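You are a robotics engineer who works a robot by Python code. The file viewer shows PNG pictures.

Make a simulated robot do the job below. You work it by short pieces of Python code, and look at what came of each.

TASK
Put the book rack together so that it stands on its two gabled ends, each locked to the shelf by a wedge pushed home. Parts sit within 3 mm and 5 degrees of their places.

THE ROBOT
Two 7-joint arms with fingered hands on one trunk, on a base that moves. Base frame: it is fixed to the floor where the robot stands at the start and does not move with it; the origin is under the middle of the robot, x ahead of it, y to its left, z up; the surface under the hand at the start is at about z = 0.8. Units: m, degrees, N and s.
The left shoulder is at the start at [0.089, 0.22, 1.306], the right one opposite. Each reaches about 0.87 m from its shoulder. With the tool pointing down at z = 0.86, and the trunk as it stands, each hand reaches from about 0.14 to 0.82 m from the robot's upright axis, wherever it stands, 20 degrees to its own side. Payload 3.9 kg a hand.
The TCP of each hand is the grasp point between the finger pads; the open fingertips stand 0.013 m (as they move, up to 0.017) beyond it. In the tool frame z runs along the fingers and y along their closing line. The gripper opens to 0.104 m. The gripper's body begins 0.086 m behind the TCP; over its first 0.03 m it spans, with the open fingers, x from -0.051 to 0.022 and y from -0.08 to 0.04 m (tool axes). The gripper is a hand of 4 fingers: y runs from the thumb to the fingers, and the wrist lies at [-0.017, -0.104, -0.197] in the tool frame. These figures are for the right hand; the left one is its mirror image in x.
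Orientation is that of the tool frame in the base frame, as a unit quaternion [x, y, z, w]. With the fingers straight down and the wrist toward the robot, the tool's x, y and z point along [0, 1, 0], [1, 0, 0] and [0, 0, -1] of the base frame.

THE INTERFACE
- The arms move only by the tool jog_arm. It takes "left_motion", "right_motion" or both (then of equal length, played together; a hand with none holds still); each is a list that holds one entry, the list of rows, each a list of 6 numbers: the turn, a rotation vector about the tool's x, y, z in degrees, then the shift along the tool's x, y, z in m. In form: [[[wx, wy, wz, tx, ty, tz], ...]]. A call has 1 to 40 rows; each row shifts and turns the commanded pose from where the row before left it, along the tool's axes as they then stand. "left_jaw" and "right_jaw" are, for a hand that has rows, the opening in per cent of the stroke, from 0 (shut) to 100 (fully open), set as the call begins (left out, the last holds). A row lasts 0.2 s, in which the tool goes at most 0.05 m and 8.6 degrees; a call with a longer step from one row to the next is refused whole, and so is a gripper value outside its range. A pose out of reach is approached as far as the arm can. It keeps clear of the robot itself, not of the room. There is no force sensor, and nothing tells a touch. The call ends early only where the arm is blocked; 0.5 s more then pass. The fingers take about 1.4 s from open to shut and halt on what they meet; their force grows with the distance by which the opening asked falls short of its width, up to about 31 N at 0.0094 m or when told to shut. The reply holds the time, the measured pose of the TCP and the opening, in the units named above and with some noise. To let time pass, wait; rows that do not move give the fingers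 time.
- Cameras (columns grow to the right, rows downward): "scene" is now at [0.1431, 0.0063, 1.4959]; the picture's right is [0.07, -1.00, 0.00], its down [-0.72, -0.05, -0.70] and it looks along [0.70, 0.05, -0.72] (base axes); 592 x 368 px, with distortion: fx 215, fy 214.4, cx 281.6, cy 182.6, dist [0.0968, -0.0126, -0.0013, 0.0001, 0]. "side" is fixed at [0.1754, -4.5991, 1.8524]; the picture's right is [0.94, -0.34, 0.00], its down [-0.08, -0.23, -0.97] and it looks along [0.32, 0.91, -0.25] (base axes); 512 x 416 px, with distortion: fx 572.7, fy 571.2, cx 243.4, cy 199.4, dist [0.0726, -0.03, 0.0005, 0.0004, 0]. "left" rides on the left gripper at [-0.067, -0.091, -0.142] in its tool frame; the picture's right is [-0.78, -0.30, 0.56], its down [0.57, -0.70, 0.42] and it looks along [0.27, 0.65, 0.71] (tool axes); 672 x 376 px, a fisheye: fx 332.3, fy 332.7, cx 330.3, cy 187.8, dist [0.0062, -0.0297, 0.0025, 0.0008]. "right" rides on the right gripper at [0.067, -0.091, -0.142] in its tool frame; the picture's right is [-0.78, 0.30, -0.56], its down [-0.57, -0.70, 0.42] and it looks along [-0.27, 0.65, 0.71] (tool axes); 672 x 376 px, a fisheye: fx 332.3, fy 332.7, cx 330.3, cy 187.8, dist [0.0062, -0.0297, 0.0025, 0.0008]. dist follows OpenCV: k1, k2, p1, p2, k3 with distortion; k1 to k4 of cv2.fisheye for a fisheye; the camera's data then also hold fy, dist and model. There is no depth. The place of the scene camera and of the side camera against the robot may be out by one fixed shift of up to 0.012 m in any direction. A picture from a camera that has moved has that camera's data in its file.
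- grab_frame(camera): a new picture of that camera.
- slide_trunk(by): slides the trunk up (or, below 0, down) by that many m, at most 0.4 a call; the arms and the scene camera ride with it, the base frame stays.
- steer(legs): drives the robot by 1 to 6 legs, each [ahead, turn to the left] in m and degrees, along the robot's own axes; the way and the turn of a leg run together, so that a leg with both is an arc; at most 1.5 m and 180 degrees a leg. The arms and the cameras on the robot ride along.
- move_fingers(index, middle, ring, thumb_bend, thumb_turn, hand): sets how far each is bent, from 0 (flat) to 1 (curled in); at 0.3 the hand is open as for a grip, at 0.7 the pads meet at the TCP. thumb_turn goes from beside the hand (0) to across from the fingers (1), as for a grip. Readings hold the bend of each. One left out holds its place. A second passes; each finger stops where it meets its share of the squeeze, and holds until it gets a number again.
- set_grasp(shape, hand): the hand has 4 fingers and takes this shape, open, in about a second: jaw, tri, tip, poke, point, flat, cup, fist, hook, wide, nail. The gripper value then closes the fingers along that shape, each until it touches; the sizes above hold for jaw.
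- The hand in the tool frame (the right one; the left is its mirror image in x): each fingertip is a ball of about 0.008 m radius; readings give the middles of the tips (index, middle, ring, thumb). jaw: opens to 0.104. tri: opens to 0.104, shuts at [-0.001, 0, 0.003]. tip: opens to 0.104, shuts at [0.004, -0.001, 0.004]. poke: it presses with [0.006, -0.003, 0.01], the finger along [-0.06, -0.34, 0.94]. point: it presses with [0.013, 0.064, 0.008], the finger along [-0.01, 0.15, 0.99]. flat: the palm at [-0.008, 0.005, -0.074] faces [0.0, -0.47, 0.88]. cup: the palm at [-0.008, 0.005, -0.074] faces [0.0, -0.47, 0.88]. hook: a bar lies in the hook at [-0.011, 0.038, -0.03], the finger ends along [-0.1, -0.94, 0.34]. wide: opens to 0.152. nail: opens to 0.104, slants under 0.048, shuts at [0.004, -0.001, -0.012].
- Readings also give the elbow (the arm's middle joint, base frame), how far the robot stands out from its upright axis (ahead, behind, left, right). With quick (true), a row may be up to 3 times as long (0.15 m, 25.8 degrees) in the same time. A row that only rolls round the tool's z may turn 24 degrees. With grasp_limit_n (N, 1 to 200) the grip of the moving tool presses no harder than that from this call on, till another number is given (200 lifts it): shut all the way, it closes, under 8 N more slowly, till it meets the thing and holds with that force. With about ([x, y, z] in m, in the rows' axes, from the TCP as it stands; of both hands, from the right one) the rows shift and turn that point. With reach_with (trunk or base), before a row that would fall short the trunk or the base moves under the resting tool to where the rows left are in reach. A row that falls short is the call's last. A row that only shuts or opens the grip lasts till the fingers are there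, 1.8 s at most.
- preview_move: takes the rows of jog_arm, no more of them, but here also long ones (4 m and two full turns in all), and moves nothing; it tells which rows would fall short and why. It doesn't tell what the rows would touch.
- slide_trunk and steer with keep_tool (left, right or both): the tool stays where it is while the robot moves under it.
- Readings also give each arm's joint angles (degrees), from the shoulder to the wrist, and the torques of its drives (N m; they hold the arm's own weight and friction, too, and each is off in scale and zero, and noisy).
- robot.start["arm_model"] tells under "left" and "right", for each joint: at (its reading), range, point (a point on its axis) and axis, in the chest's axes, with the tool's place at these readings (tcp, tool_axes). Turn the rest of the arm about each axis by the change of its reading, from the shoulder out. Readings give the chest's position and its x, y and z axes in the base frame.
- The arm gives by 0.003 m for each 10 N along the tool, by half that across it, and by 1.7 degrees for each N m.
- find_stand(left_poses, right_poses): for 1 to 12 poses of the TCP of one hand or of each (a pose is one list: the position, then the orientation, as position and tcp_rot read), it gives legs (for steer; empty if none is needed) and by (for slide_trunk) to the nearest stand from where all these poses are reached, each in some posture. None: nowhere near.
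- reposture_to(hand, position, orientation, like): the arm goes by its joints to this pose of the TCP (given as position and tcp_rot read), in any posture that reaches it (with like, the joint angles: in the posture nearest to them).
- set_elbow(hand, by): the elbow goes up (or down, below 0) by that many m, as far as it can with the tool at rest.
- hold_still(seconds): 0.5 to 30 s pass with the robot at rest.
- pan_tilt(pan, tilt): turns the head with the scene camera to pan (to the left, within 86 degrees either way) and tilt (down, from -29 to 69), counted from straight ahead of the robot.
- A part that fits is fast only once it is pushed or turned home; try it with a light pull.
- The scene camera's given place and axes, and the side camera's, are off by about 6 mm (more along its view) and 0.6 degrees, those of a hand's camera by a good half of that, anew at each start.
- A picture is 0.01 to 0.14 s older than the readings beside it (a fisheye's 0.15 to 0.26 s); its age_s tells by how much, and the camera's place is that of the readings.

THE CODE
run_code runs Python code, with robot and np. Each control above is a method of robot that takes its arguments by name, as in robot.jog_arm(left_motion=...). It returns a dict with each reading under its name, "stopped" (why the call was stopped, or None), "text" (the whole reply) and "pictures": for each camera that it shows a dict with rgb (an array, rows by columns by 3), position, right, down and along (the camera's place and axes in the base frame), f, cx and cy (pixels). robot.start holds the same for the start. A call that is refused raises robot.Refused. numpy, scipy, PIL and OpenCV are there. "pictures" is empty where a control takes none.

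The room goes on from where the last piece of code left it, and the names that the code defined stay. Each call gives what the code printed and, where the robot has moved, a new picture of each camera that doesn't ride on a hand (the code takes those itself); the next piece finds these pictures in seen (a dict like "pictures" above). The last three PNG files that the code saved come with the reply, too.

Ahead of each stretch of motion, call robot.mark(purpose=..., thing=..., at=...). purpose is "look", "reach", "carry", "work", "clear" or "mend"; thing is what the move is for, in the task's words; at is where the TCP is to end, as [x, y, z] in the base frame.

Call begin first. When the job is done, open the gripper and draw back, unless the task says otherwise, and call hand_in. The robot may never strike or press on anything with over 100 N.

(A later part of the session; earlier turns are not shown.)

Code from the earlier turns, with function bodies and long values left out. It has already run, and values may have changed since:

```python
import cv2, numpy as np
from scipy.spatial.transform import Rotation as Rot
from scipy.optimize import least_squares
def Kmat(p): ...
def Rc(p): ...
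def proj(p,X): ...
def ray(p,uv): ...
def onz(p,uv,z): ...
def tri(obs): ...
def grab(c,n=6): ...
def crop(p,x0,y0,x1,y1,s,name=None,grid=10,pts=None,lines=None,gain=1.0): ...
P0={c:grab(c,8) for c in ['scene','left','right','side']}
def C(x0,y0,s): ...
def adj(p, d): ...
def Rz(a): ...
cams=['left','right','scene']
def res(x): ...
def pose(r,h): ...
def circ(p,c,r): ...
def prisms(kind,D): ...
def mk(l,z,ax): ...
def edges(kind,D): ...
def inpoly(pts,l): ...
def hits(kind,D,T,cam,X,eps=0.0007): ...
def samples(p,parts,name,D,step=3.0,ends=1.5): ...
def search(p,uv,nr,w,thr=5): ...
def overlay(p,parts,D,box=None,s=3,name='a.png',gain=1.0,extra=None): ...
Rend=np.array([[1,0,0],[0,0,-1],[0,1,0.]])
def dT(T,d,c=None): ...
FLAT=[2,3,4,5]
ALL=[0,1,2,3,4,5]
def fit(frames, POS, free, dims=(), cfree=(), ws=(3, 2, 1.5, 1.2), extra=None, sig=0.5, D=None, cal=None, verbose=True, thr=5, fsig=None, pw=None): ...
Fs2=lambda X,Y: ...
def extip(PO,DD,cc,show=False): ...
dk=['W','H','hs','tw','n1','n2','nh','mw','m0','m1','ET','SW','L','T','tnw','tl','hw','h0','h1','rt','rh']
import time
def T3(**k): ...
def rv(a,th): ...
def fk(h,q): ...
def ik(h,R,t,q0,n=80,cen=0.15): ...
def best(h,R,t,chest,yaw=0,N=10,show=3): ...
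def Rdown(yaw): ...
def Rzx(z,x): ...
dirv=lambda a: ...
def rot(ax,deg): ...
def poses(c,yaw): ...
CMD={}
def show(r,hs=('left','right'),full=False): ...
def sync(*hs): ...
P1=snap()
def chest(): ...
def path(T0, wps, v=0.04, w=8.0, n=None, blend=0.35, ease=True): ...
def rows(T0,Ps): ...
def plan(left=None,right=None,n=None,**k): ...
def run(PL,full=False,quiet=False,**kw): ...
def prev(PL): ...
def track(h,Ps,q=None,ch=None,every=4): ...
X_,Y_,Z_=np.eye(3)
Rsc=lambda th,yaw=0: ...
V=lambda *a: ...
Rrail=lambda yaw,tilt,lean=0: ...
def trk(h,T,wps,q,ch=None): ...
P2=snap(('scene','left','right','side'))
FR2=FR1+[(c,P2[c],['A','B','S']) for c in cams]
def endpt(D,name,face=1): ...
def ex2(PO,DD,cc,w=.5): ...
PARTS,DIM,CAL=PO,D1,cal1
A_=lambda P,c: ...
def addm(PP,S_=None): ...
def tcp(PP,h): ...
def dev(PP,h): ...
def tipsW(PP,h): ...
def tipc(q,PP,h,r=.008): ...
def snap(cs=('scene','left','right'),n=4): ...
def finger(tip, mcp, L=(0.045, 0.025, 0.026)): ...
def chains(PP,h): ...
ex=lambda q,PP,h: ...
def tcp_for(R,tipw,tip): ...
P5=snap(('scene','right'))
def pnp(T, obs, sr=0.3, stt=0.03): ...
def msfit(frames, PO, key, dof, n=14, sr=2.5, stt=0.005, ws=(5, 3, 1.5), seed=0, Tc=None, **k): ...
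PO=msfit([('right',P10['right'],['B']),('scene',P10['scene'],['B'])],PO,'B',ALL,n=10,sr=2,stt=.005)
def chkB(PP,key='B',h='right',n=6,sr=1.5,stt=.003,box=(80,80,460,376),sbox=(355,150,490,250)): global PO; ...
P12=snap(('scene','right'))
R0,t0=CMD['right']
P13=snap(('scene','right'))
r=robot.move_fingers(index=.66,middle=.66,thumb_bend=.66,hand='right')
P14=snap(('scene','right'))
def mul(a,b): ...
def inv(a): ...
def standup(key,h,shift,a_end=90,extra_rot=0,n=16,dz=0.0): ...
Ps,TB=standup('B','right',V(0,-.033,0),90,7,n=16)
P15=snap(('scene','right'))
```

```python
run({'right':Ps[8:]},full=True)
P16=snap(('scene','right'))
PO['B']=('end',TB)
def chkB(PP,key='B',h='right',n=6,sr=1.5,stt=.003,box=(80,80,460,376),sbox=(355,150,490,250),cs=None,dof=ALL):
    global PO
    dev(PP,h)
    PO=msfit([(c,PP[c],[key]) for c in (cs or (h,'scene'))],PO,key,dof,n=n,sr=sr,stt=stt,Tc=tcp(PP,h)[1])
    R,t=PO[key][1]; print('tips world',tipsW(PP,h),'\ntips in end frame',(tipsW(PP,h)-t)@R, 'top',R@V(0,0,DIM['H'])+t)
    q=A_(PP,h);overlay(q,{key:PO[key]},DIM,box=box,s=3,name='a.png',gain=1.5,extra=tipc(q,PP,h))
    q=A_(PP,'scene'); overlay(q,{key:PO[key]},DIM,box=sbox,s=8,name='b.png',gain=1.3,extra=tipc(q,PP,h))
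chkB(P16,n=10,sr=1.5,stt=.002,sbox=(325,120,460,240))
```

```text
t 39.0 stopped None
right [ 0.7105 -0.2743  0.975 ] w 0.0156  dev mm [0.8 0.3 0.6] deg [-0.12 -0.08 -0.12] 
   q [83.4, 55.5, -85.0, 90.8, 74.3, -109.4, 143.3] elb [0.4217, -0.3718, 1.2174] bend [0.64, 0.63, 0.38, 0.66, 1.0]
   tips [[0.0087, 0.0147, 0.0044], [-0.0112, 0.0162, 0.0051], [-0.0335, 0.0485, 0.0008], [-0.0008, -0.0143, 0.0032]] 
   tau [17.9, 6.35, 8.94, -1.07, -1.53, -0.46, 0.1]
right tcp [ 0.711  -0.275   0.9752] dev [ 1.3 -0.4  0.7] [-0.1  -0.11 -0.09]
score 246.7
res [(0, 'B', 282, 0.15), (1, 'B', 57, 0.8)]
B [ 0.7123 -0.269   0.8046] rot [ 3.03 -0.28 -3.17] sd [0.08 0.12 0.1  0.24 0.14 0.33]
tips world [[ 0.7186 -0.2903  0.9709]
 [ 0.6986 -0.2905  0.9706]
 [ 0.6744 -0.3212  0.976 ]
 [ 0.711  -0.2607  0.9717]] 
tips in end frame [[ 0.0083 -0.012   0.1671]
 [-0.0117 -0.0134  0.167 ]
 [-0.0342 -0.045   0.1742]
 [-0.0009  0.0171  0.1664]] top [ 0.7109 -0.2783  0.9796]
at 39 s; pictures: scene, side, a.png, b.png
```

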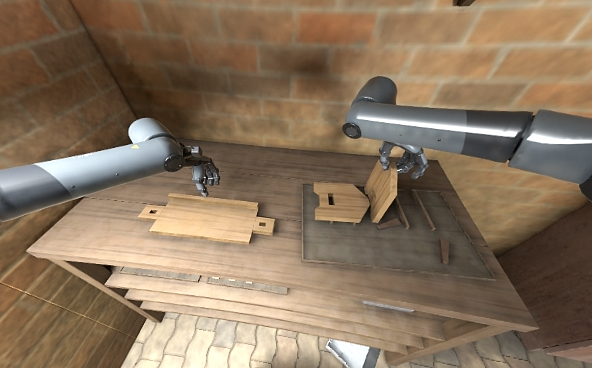

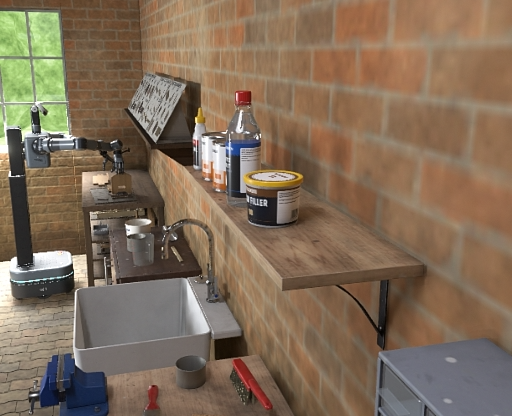

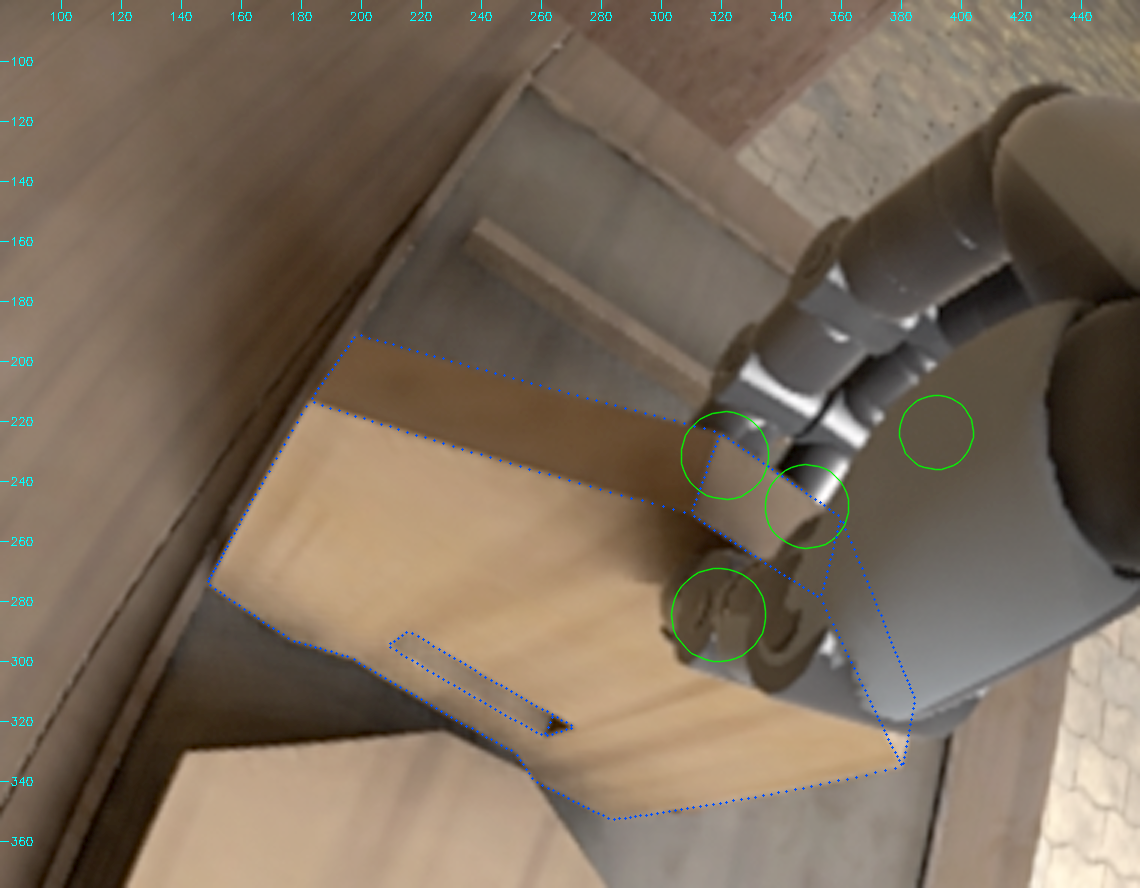

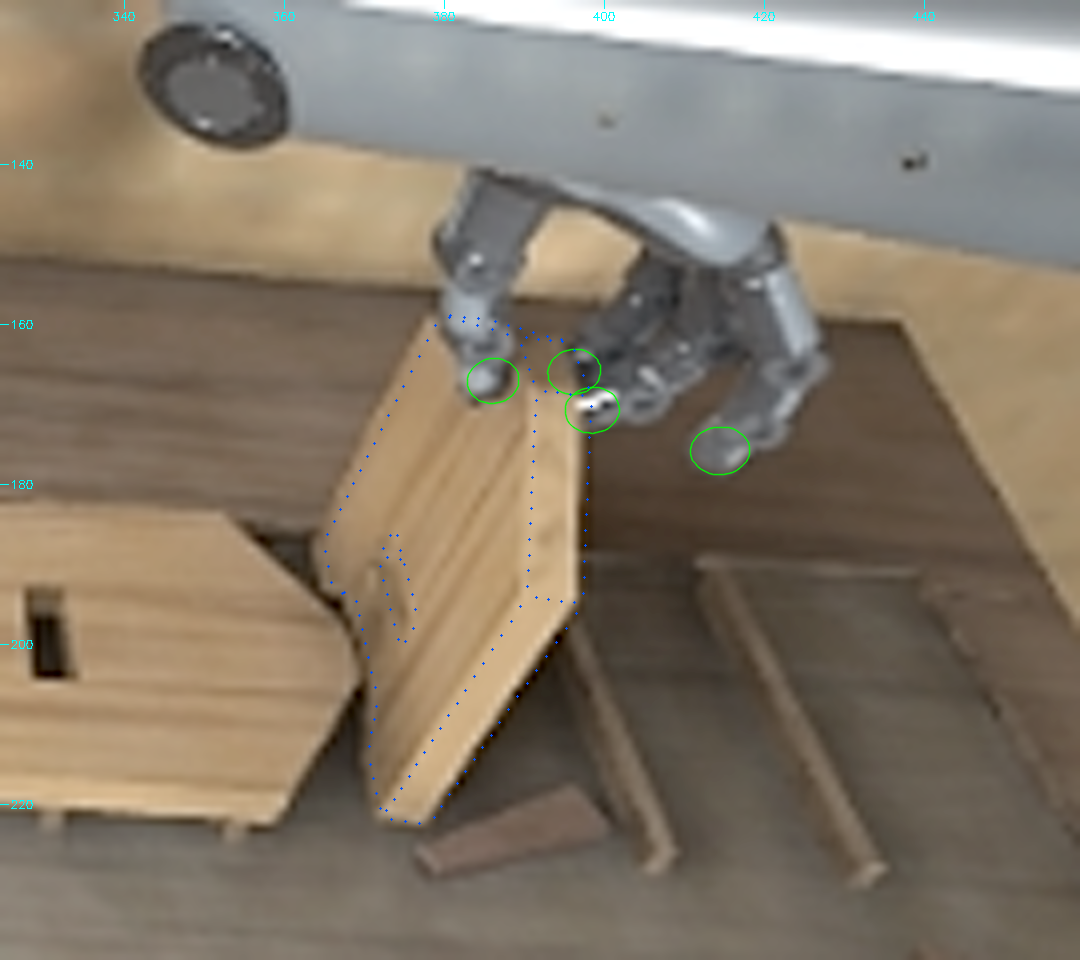

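```python
B0=('end',(Rz(np.radians(-.53))@Rend,V(.6957,-.2974,.8283)))
PP_={'A':PARTS['A'],'S':PARTS['S'],'B':B0,'B16':PO['B']}
PP_['B13']=('end',(Rot.from_euler('xyz',[66.66,-.09,-4.25],degrees=True).as_matrix(),V(.711,-.2522,.8116)))
PP_['B5']=('end',(Rot.from_euler('xyz',[90,0,.45],degrees=True).as_matrix(),V(.6943,-.2945,.8275)))
PP_['B16']=('end',(PO['B'][1][0],PO['B'][1][1]))
for PP in(P2,P13,P16):
    fit([('scene',PP['scene'],['A'])],PP_,{'A':[2,3,4]},ws=(2,1.2))
FR3=FR2+[('right',P5['right'],['B5']),('scene',P5['scene'],['B5','A','S']),('right',P13['right'],['B13','A']),('scene',P13['scene'],['B13','A','S']),('right',P16['right'],['B16','A']),('scene',P16['scene'],['B16','A','S']),('right',P15['right'],['A'])]
cal0={k:v.copy() for k,v in CAL.items()}
t0=time.time()
PO3,D3,cal3=fit(FR3,PP_,{'A':FLAT,'B':FLAT,'S':FLAT,'B5':FLAT,'B13':ALL,'B16':ALL},dims=dk,cfree=cams,extra=extip,ws=(4,2.5,1.5,1.2),fsig=np.r_[[.0004]*3,[.0003]*3])
print(time.time()-t0)
overlay(adj(P16['right'],cal3['right']),{k:PO3[k] for k in('A','B16')},D3,box=(0,80,460,376),s=3,name='a.png',gain=1.5)
overlay(adj(P16['scene'],cal3['scene']),{k:PO3[k] for k in('A','B16')},D3,box=(305,140,440,240),s=9,name='b.png',gain=1.3)
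```

```text
res [(0, 'A', 91, 0.16)]
A [ 0.698  -0.0727  0.8283] rot [90.    0.   -0.63] sd [0.74 1.08 0.66]
res [(0, 'A', 93, 0.14)]
A [ 0.6981 -0.0729  0.8283] rot [90.    0.   -0.54] sd [0.71 1.02 0.64]
res [(0, 'A', 93, 0.16)]
A [ 0.6983 -0.0731  0.8283] rot [90.    0.   -0.44] sd [0.72 1.03 0.66]
res [(0, 'A', 211, 0.15), (0, 'B', 146, 0.16), (0, 'S', 225, 0.18), (1, 'A', 182, 0.15), (1, 'B', 182, 0.22), (1, 'S', 158, 0.31), (2, 'A', 74, 0.18), (2, 'B', 75, 0.1), (2, 'S', 180, 0.12), (3, 'A', 278, 0.11), (3, 'B', 48, 0.14), (3, 'S', 180, 0.17), (4, 'A', 260, 0.17), (4, 'B', 194, 0.21), (4, 'S', 81, 0.17), (5, 'A', 93, 0.14), (5, 'B', 97, 0.1), (5, 'S', 230, 0.13), (6, 'A', 139, 0.21), (6, 'S', 233, 0.17), (7, 'A', 33, 0.11), (7, 'B', 268, 0.17), (8, 'A', 91, 0.15), (8, 'B', 99, 0.09), (8, 'S', 227, 0.13), (9, 'B5', 219, 0.16), (10, 'B5', 98, 0.09), (10, 'A', 92, 0.17), (10, 'S', 232, 0.13), (11, 'B13', 271, 0.13), (11, 'A', 110, 0.11), (12, 'B13', 94, 0.1), (12, 'A', 93, 0.16), (12, 'S', 227, 0.13), (13, 'B16', 280, 0.12), (13, 'A', 25, 0.39), (14, 'B16', 78, 0.13), (14, 'A', 93, 0.15), (14, 'S', 232, 0.15), (15, 'A', 109, 0.24)]
A [ 0.6962 -0.0734  0.8304] rot [90.    0.   -0.48] sd [0.1  0.48 0.48 0.43]
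B [ 0.6943 -0.298   0.8303] rot [90.   0.  -0.5] sd [0.11 0.35 0.35 0.47]
S [0.6106 0.2669 0.7995] rot [ 0.   0.  -4.5] sd [0.09 0.84 0.84 0.63]
B5 [ 0.6931 -0.2945  0.8296] rot [90.    0.    0.48] sd [0.14 0.49 0.5  0.57]
B13 [ 0.7098 -0.2526  0.8133] rot [66.66 -0.08 -4.17] sd [0.11 0.14 0.13 0.42 0.46 0.53]
B16 [ 0.711  -0.2673  0.8058] rot [ 3.03 -0.2  -3.12] sd [0.1  0.15 0.12 0.49 0.36 0.67]
{'W': (np.float64(150.4), np.float64(0.2)), 'H': (np.float64(175.5), np.float64(0.3)), 'hs': (np.float64(135.4), np.float64(0.2)), 'tw': (np.float64(14.0), np.float64(0.2)), 'n1': (np.float64(44.5), np.float64(0.3)), 'n2': (np.float64(28.5), np.float64(0.3)), 'nh': (np.float64(18.0), np.float64(0.2)), 'mw': (np.float64(50.8), np.float64(0.3)), 'm0': (np.float64(44.9), np.float64(0.2)), 'm1': (np.float64(63.7), np.float64(0.2)), 'ET': (np.float64(17.8), np.float64(0.1)), 'SW': (np.float64(131.5), np.float64(0.3)), 'L': (np.float64(301.5), np.float64(0.7)), 'T': (np.float64(17.2), np.float64(0.4)), 'tnw': (np.float64(50.2), np.float64(0.2)), 'tl': (np.float64(60.6), np.float64(0.2)), 'hw': (np.float64(12.8), np.float64(0.3)), 'h0': (np.float64(16.3), np.float64(0.3)), 'h1': (np.float64(35.7), np.float64(0.3)), 'rt': (np.float64(12.5), np.float64(0.2)), 'rh': (np.float64(20.6), np.float64(0.4))}
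left [-0.05  0.15  0.16] [ 3.8  4.1 -1.3] sd [0.07 0.09 0.08 0.9  0.77 0.79]
right [ 0.36 -0.05 -0.27] [ 1.4 -0.2  5.1] sd [0.07 0.07 0.07 0.57 0.55 0.7 ]
scene [0.12 0.42 0.05] [ -2.8   3.  -13.6] sd [0.12 0.1  0.07 1.49 1.62 1.08]
150.06411337852478
at 39 s; pictures: a.png, b.png
```

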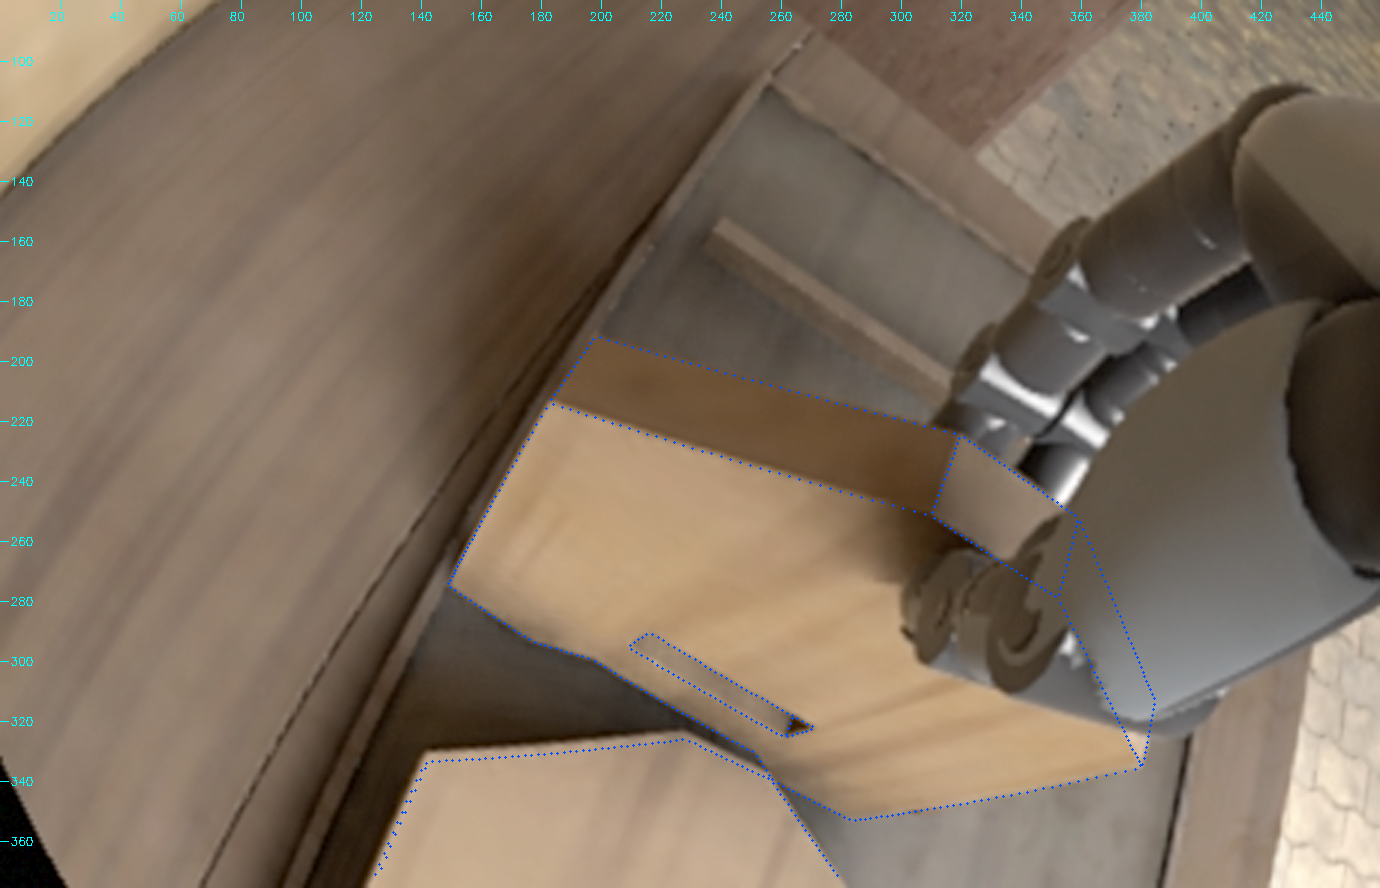

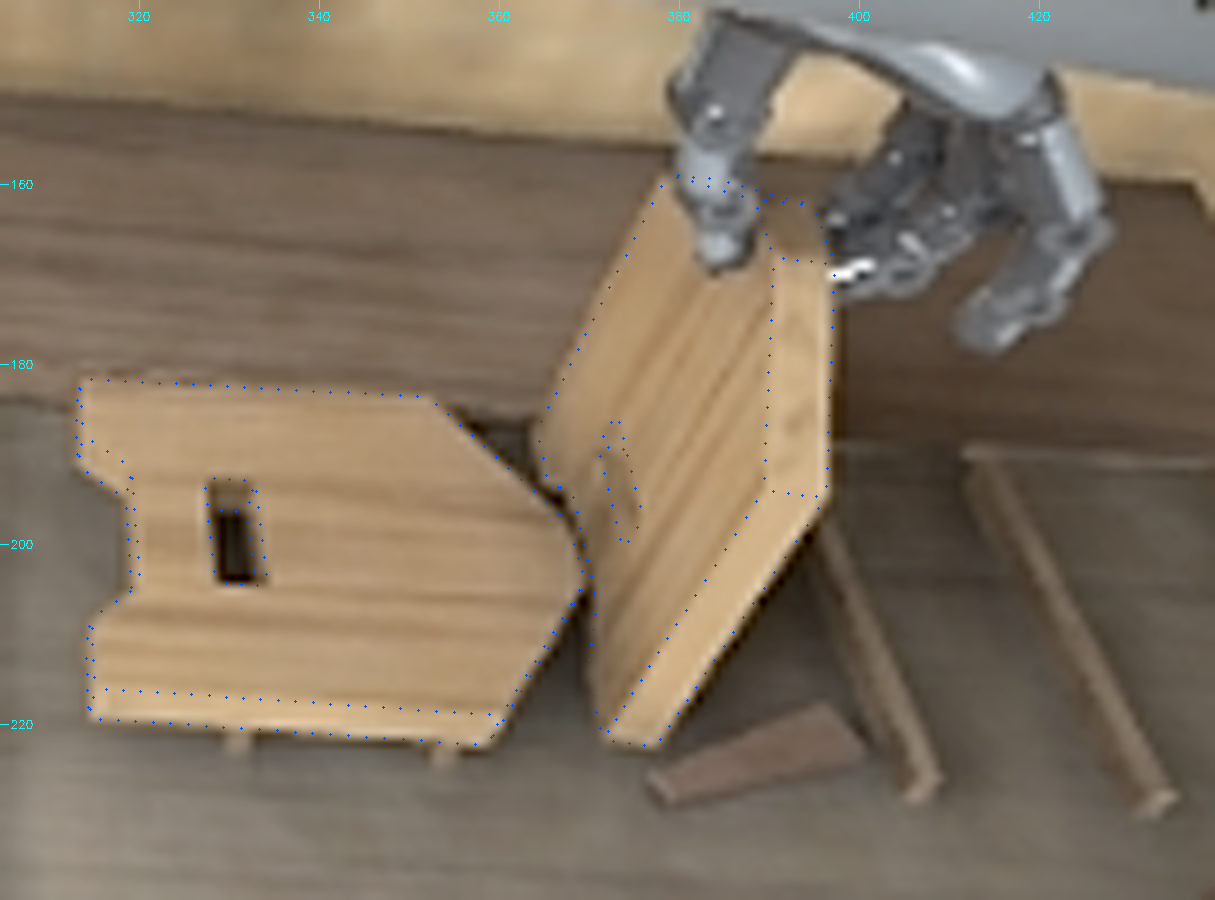

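```python
def camfit(c,p,keys,POS,cal,D,ws=(5,3,1.5,1.2)):
    # camera correction from known parts, with information matrix
    d=cal.copy(); pr={k:POS[k] for k in keys}
    for w in ws:
        q=adj(p,d); Xs=[];Ms=[];Ns=[]
        if 'fl' not in p: p['fl']=p['rgb'].astype(float)
        q['fl']=p['fl']
        for k in keys:
            I,S,uv,nr=samples(q,pr,k,D)
            if len(I)==0: continue
            m,ok,g=search(q,uv,nr,w,8); E=edges(pr[k][0],D); X=(E[I,0]+(E[I,1]-E[I,0])*S[:,None])@pr[k][1][0].T+pr[k][1][1]
            Xs.append(X[ok]);Ms.append(m[ok]);Ns.append(nr[ok])
        X,M,N=map(np.concatenate,(Xs,Ms,Ns))
        f=lambda x:np.r_[((proj(adj(p,x),X)-M)*N).sum(1),(x-cal)/np.r_[[.002]*3,[.003]*3]]
        s=least_squares(f,d,x_scale=.002,loss='cauchy',f_scale=max(.5,w/3)); d=s.x
    return d,np.median(abs(s.fun[:-6])),len(X)
for n,PP,keys in(('P0',P0,['A','B','S']),('P1',P1,['A','B','S']),('P2',P2,['A','B']),('P12',P12,['A']),('P13',P13,['A']),('P14',P14,['A']),('P15',P15,['A']),('P16',P16,['A'])):
    d,m,k=camfit('right',PP['right'],keys,PO3,cal3['right'],D3)
    q0=adj(PP['right'],cal3['right']);q1=adj(PP['right'],d); X=PO3['A'][1][0]@V(0,.009,.16)+PO3['A'][1][1]
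    print(n,np.degrees(d[:3]).round(2),(d[3:]*1000).round(1),round(m,2),k,'px shift',(proj(q1,X)-proj(q0,X)).round(1),proj(q0,X).round(0))
```

```text
P0 [ 0.37 -0.11 -0.28] [ 1.9 -0.5  4.3] 0.18 497 px shift [[0.2 0.3]] [[242. 153.]]
P1 [ 0.36  0.02 -0.25] [ 1.5 -0.1  5.6] 0.17 510 px shift [[-0.6 -0.1]] [[240. 155.]]
P2 [ 0.32 -0.07 -0.29] [ 1.1 -0.1  5.4] 0.17 270 px shift [[ 0.2 -0.1]] [[171. 393.]]
P12 [ 0.41 -0.04 -0.28] [ 1.8 -1.   7. ] 0.08 110 px shift [[-1.1  1.8]] [[213. 348.]]
P13 [ 0.36 -0.06 -0.25] [ 1.8 -0.8  4.5] 0.08 99 px shift [[-0.   0.2]] [[218. 358.]]
P14 [ 0.37 -0.06 -0.26] [ 2.4 -1.4  4.5] 0.08 106 px shift [[-0.6  0.7]] [[218. 358.]]
P15 [ 0.34 -0.08 -0.29] [ 1.4 -0.1  5.3] 0.22 107 px shift [[-0.  -0.2]] [[219. 363.]]
P16 [ 0.36 -0.06 -0.26] [3.1 1.2 2.5] 0.08 74 px shift [[-1.2 -3. ]] [[236. 349.]]
at 39 s; pictures: none, as the robot has not moved
```

```python
CAL=cal3; DIM=D3; PARTS={'A':PO3['A'],'S':PO3['S'],'B':PO3['B16']}; PO=dict(PARTS)
robot.mark(purpose='reach',thing='right gabled end',at=[.711,-.269,.93])
Rg=Rsc(0,-3.1)
run(plan(right=[(Rg,V(.7100,-.2690,.9725))],v=.004),full=True)
r=robot.jog_arm(right_motion=[[[0]*6]],right_jaw=40); show(r,['right'],True)
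P17=snap(('scene','right'))
PO['B']=('end',(Rz(np.radians(-3.1)),V(.711,-.2675,.805)))
chkB(P17,n=8,sr=1.0,stt=.002,sbox=(325,120,460,240))
```

```text
t 39.7 stopped None
right [ 0.7082 -0.2688  0.9734] w 0.0156  dev mm [-1.8  0.2  0.9] deg [ 0.   -0.   -0.22] 
   q [84.5, 56.1, -87.5, 92.6, 75.2, -106.3, 145.2] elb [0.4249, -0.3743, 1.229] bend [0.64, 0.63, 0.38, 0.66, 1.0]
   tips [[0.0087, 0.0147, 0.0044], [-0.0112, 0.0162, 0.0051], [-0.0335, 0.0485, 0.0008], [-0.0008, -0.0143, 0.0032]] 
   tau [16.67, 5.52, 8.75, -1.21, -1.24, -0.07, 0.05]
t 41.4 stopped None
right [ 0.7103 -0.2686  0.9733] w 0.0427  dev mm [0.3 0.4 0.8] deg [ 0.23 -0.12 -0.22] 
   q [84.4, 56.0, -87.5, 92.3, 75.2, -106.1, 145.1] elb [0.4225, -0.3756, 1.2319] bend [0.54, 0.54, 0.34, 0.5, 1.0]
   tips [[0.0092, 0.0281, 0.0041], [-0.0107, 0.0287, 0.0041], [-0.0343, 0.0553, 0.0014], [0.001, -0.0288, 0.0022]] 
   tau [17.44, 5.64, 8.68, -1.01, -1.25, -0.57, 0.09]
right tcp [ 0.7111 -0.2701  0.9742] dev [ 1.1 -1.1  1.7] [ 0.1  -0.13 -0.21]
score 233.2
res [(0, 'B', 251, 0.15), (1, 'B', 67, 0.6)]
B [ 0.7095 -0.2673  0.806 ] rot [ 0.01 -0.17 -2.05] sd [0.08 0.12 0.1  0.27 0.15 0.44]
tips world [[ 0.7187 -0.2987  0.97  ]
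 [ 0.6988 -0.2981  0.97  ]
 [ 0.6737 -0.3233  0.9726]
 [ 0.7138 -0.2414  0.972 ]] 
tips in end frame [[ 0.0108 -0.031   0.164 ]
 [-0.0091 -0.0312  0.164 ]
 [-0.0333 -0.0572  0.1667]
 [ 0.0039  0.0261  0.166 ]] top [ 0.7089 -0.2673  0.9815]
at 41 s; pictures: scene, side, a.png, b.png
```

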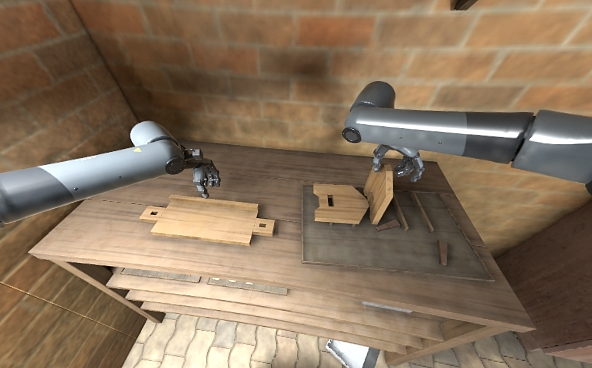

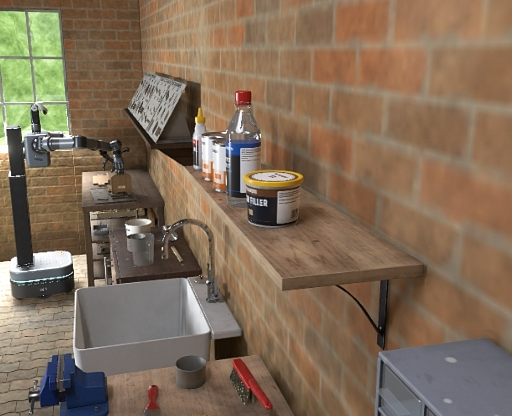

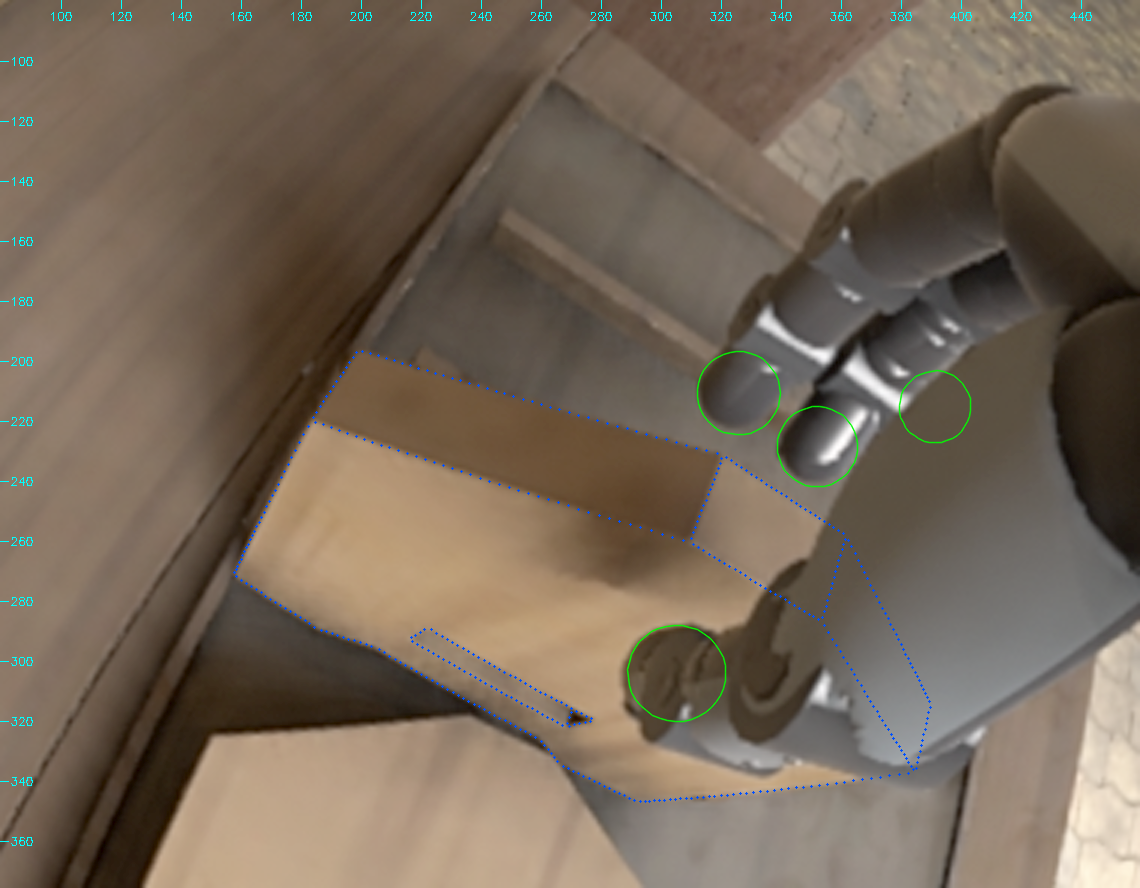

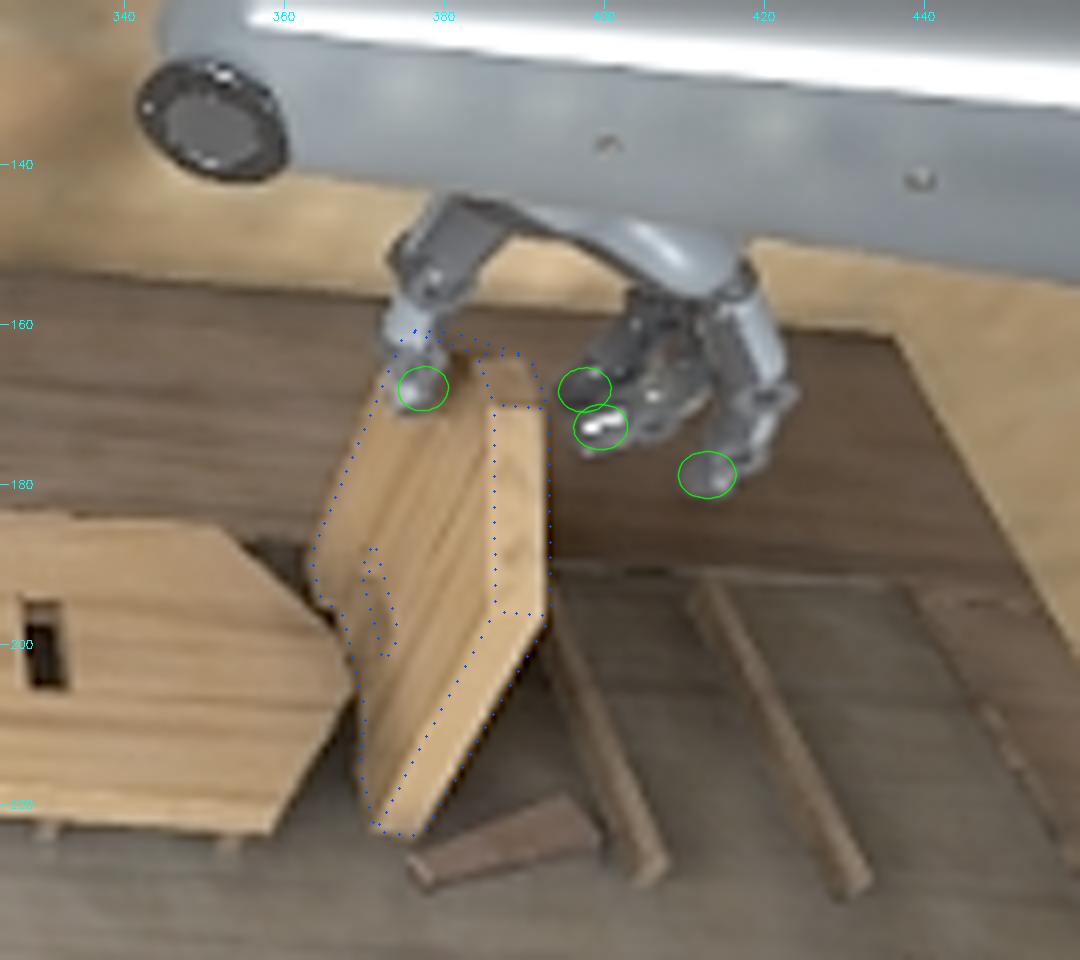

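```python
Rg=Rsc(0,-2.0)
run(plan(right=[(Rg,V(.7072,-.2662,.9285))],v=.02))
r=robot.jog_arm(right_motion=[[[0]*6]],right_jaw=0); show(r,['right'],True)
P18=snap(('scene','right'))
chkB(P18,n=8,sr=1.0,stt=.002,sbox=(325,120,460,240))
```

```text
t 42.9 stopped None
right [ 0.7073 -0.2661  0.9265] w 0.0415  dev mm [ 0.1  0.1 -2. ] deg [-0.    0.   -0.29] 
   q [80.9, 54.2, -89.8, 92.0, 72.4, -102.1, 146.8] elb [0.4276, -0.3724, 1.2151] bend [0.54, 0.54, 0.5, 0.54, 1.0]
t 44.4 stopped None
right [ 0.7077 -0.2656  0.9297] w 0.0086  dev mm [0.5 0.6 1.2] deg [ 0.11 -0.12 -0.29] 
   q [80.9, 54.0, -89.9, 91.9, 72.3, -101.8, 146.8] elb [0.4254, -0.3741, 1.2154] bend [0.68, 0.67, 0.67, 0.66, 1.0]
   tips [[0.0081, 0.0107, 0.0039], [-0.0104, 0.0103, 0.0038], [-0.0298, 0.0104, 0.0024], [0.0005, -0.0185, 0.0044]] 
   tau [16.89, 5.34, 8.21, -0.63, -1.03, -0.41, 0.12]
right tcp [ 0.7077 -0.2663  0.9297] dev [ 0.5 -0.1  1.2] [ 0.   -0.11 -0.1 ]
score 276.3
res [(0, 'B', 296, 0.15), (1, 'B', 72, 0.39)]
B [ 0.7087 -0.2661  0.8059] rot [-1.63 -0.05 -1.79] sd [0.07 0.1  0.08 0.19 0.12 0.19]
tips world [[ 0.7154 -0.2773  0.9258]
 [ 0.6969 -0.2762  0.9258]
 [ 0.6775 -0.2756  0.9272]
 [ 0.7089 -0.2478  0.9253]] 
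tips in end frame [[ 0.0071 -0.0143  0.1195]
 [-0.0114 -0.0138  0.1196]
 [-0.0308 -0.0139  0.1209]
 [-0.0003  0.0149  0.1198]] top [ 0.7087 -0.2611  0.9814]
at 44 s; pictures: scene, side, a.png, b.png
```

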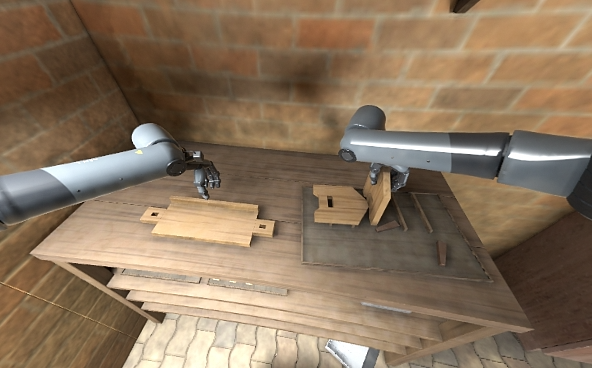

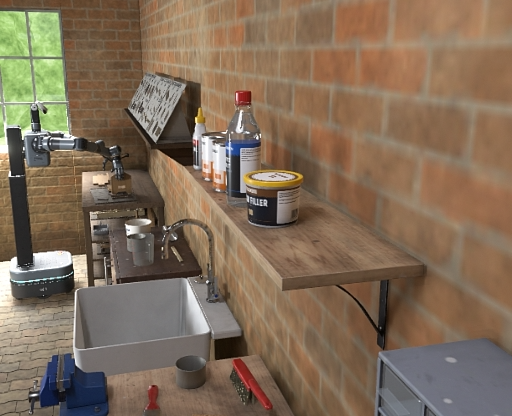

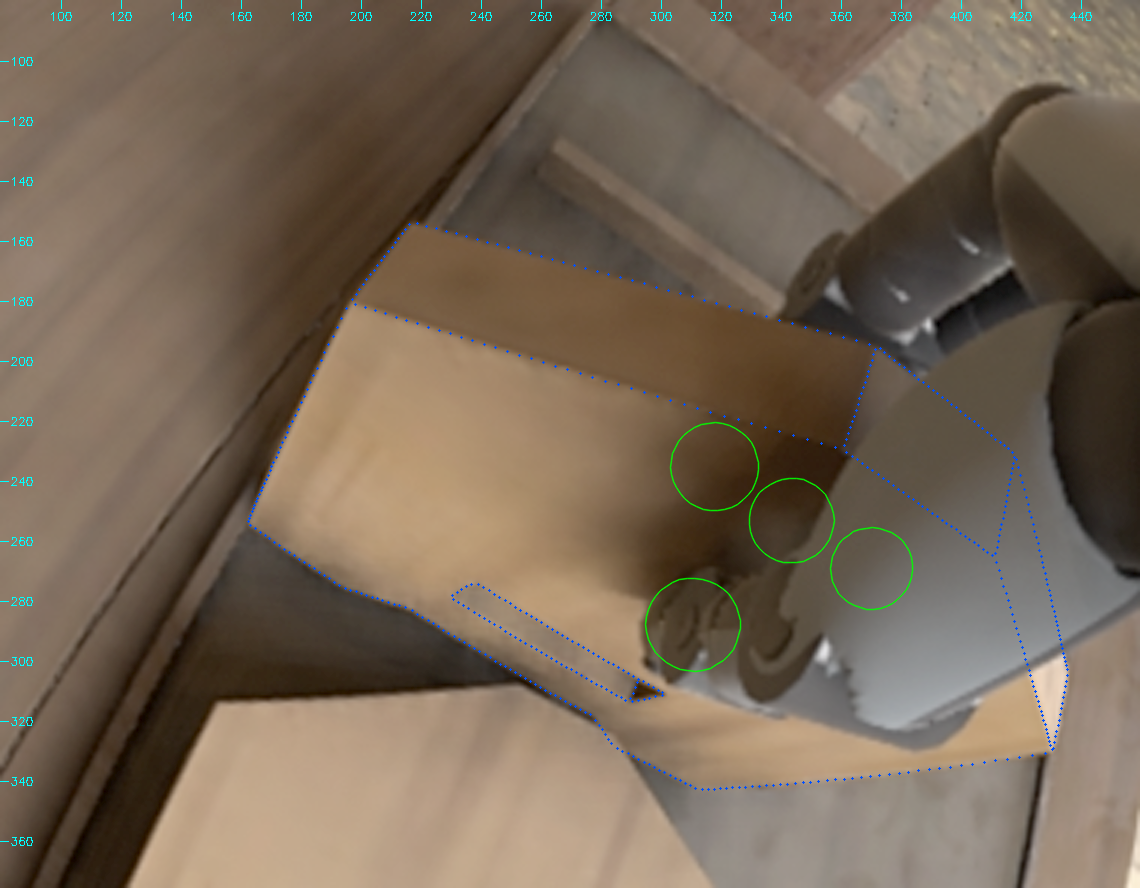

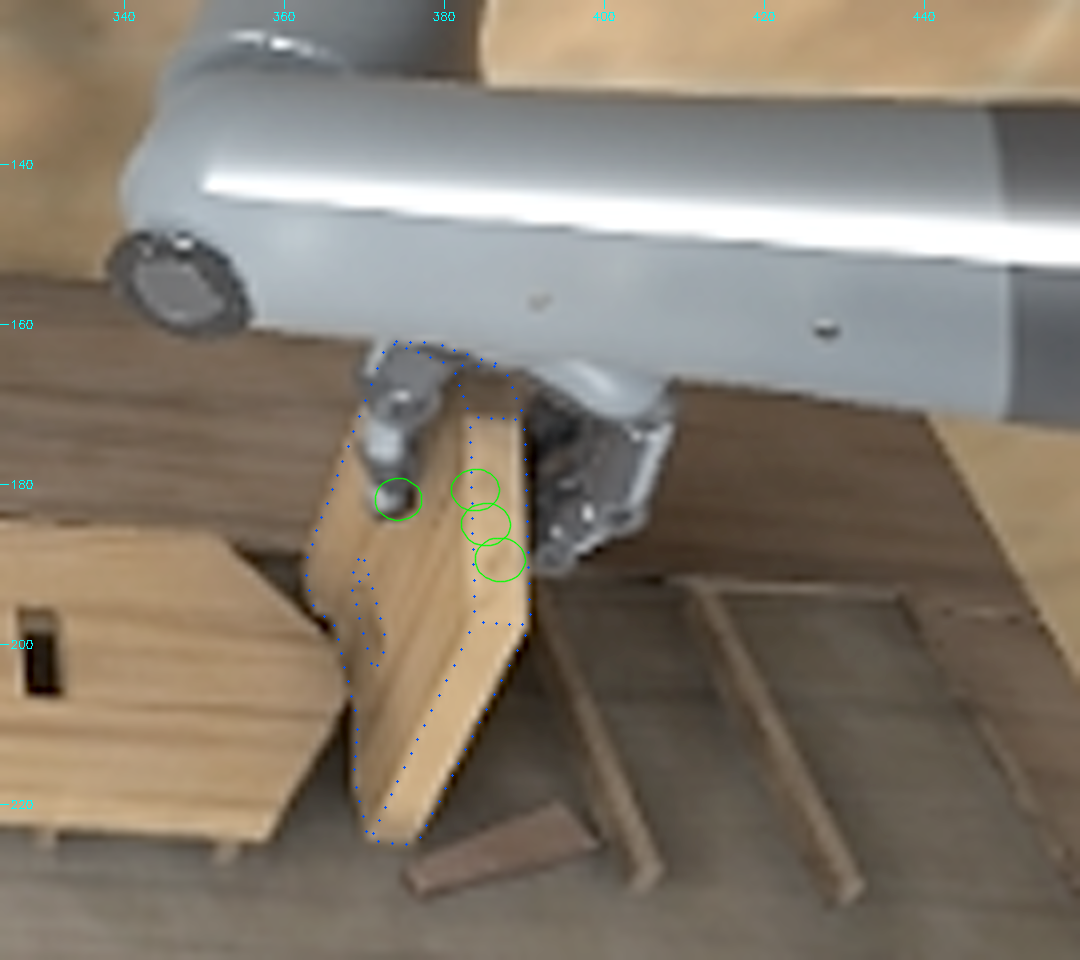

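```python
relB=mul(inv(tcp(P18,'right')),PO['B'][1]); print(relB)
TBd=(Rz(np.radians(180-4.5)),V(.570,.021,.808))
Tg=mul(TBd,inv(relB)); print(Tg)
R0,t0=CMD['right']
wp=[(R0,t0+V(0,-.003,.085)),(Rdown(-5),V(.675,-.15,1.015)),(Tg[0],V(.585,.0,1.005)),Tg]
PL=plan(right=wp,v=.03,w=7.5); print(len(PL['right'])); r=prev(PL)
q=track('right',PL['right'],every=4)
```

```text
(array([[ 1.    , -0.0055,  0.0008],
       [-0.0054, -0.9996, -0.0285],
       [ 0.001 ,  0.0285, -0.9996]]), array([ 0.0008, -0.0002,  0.1237]))
(array([[-0.9965,  0.0839, -0.0032],
       [ 0.0839,  0.9961, -0.0284],
       [ 0.0008, -0.0285, -0.9996]]), array([0.5712, 0.0246, 0.9317]))
32
every row is in reach
right fingertips at the last pose, as now bent (base frame): [[0.565, 0.035, 0.927], [0.584, 0.035, 0.927], [0.603, 0.032, 0.929], [0.571, 0.006, 0.928]]
   0 e0.000 m15 [  85.   55.  -94.   92.   75. -100.  147.] elb [ 0.43 -0.37  1.23] wr [ 0.69 -0.16  1.14]
   4 e0.000 m18 [ 101.   59. -103.   99.   83.  -97.  140.] elb [ 0.41 -0.37  1.3 ] wr [ 0.68 -0.16  1.21]
   8 e0.000 m30 [ 103.   65. -106.  113.   71.  -85.  125.] elb [ 0.39 -0.39  1.32] wr [ 0.62 -0.14  1.21]
   12 e0.000 m22 [ 101.   71. -105.  122.   60.  -71.  106.] elb [ 0.37 -0.41  1.31] wr [ 0.58 -0.15  1.21]
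   16 e0.000 m18 [  98.   75. -102.  126.   57.  -56.   83.] elb [ 0.36 -0.43  1.3 ] wr [ 0.56 -0.16  1.21]
   20 e0.000 m17 [ 97.  75. -99. 127.  66. -43.  54.] elb [ 0.36 -0.43  1.3 ] wr [ 0.56 -0.16  1.21]
   24 e0.000 m20 [ 97.  70. -95. 124.  90. -37.  15.] elb [ 0.38 -0.41  1.3 ] wr [ 0.57 -0.14  1.21]
   28 e0.000 m26 [ 92.  61. -88. 118. 108. -42. -17.] elb [ 0.41 -0.38  1.28] wr [ 0.59 -0.09  1.19]
   31 e0.000 m27 [ 88.  56. -93. 117.  98. -36. -11.] elb [ 0.43 -0.37  1.25] wr [ 0.58 -0.08  1.13]
at 44 s; pictures: scene, side
```

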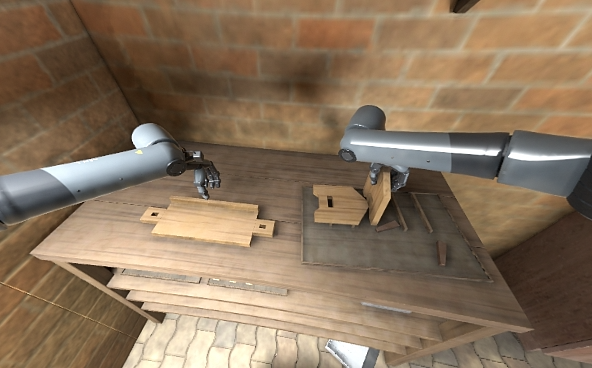

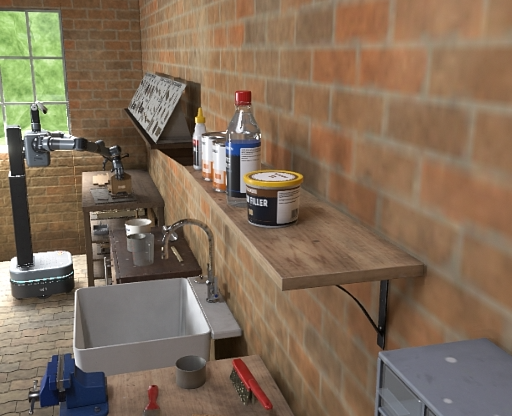

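```python
robot.mark(purpose='carry',thing='right gabled end',at=Tg[1].round(3).tolist())
run(PL,full=True)
P19=snap()
PO['B']=('end',mul(tcp(P19,'right'),relB))
chkB(P19,n=8,sr=1.2,stt=.002,sbox=(230,140,360,260),cs=('right','scene','left'))
overlay(A_(P19,'left'),PO,DIM,box=(380,0,672,376),s=3,name='c.png',gain=1.2)
```

```text
t 51.4 stopped None
right [0.5729 0.0259 0.9314] w 0.0044  dev mm [ 1.7  1.3 -0.3] deg [-0.07  0.34 -0.01] 
   q [84.1, 56.0, -86.6, 117.3, 96.1, -40.2, -10.9] elb [0.4235, -0.3762, 1.2252] bend [0.65, 0.68, 0.69, 0.64, 1.0]
   tips [[0.0082, 0.0113, 0.0052], [-0.0104, 0.0103, 0.0038], [-0.0298, 0.0093, 0.0011], [0.0003, -0.0179, 0.0031]] 
   tau [16.21, 4.86, 10.73, 0.18, -0.86, 0.92, 0.12]
right tcp [0.5734 0.0245 0.9323] dev [ 2.1 -0.1  0.6] [-0.21  0.2  -0.17]
score 308.6
res [(0, 'B', 267, 0.29), (1, 'B', 64, 0.19), (2, 'B', 121, 0.28)]
B [0.5788 0.016  0.8063] rot [  2.87   3.1  171.23] sd [0.08 0.09 0.11 0.19 0.14 0.16]
tips world [[0.5662 0.0363 0.9267]
 [0.5846 0.0338 0.9281]
 [0.6039 0.0312 0.9307]
 [0.5715 0.0066 0.9297]] 
tips in end frame [[ 0.0091 -0.0121  0.1218]
 [-0.0096 -0.0124  0.1222]
 [-0.0291 -0.0127  0.1238]
 [-0.0009  0.0165  0.1229]] top [0.5708 0.0261 0.9814]
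at 51 s; pictures: scene, side, a.png, b.png, c.png
```

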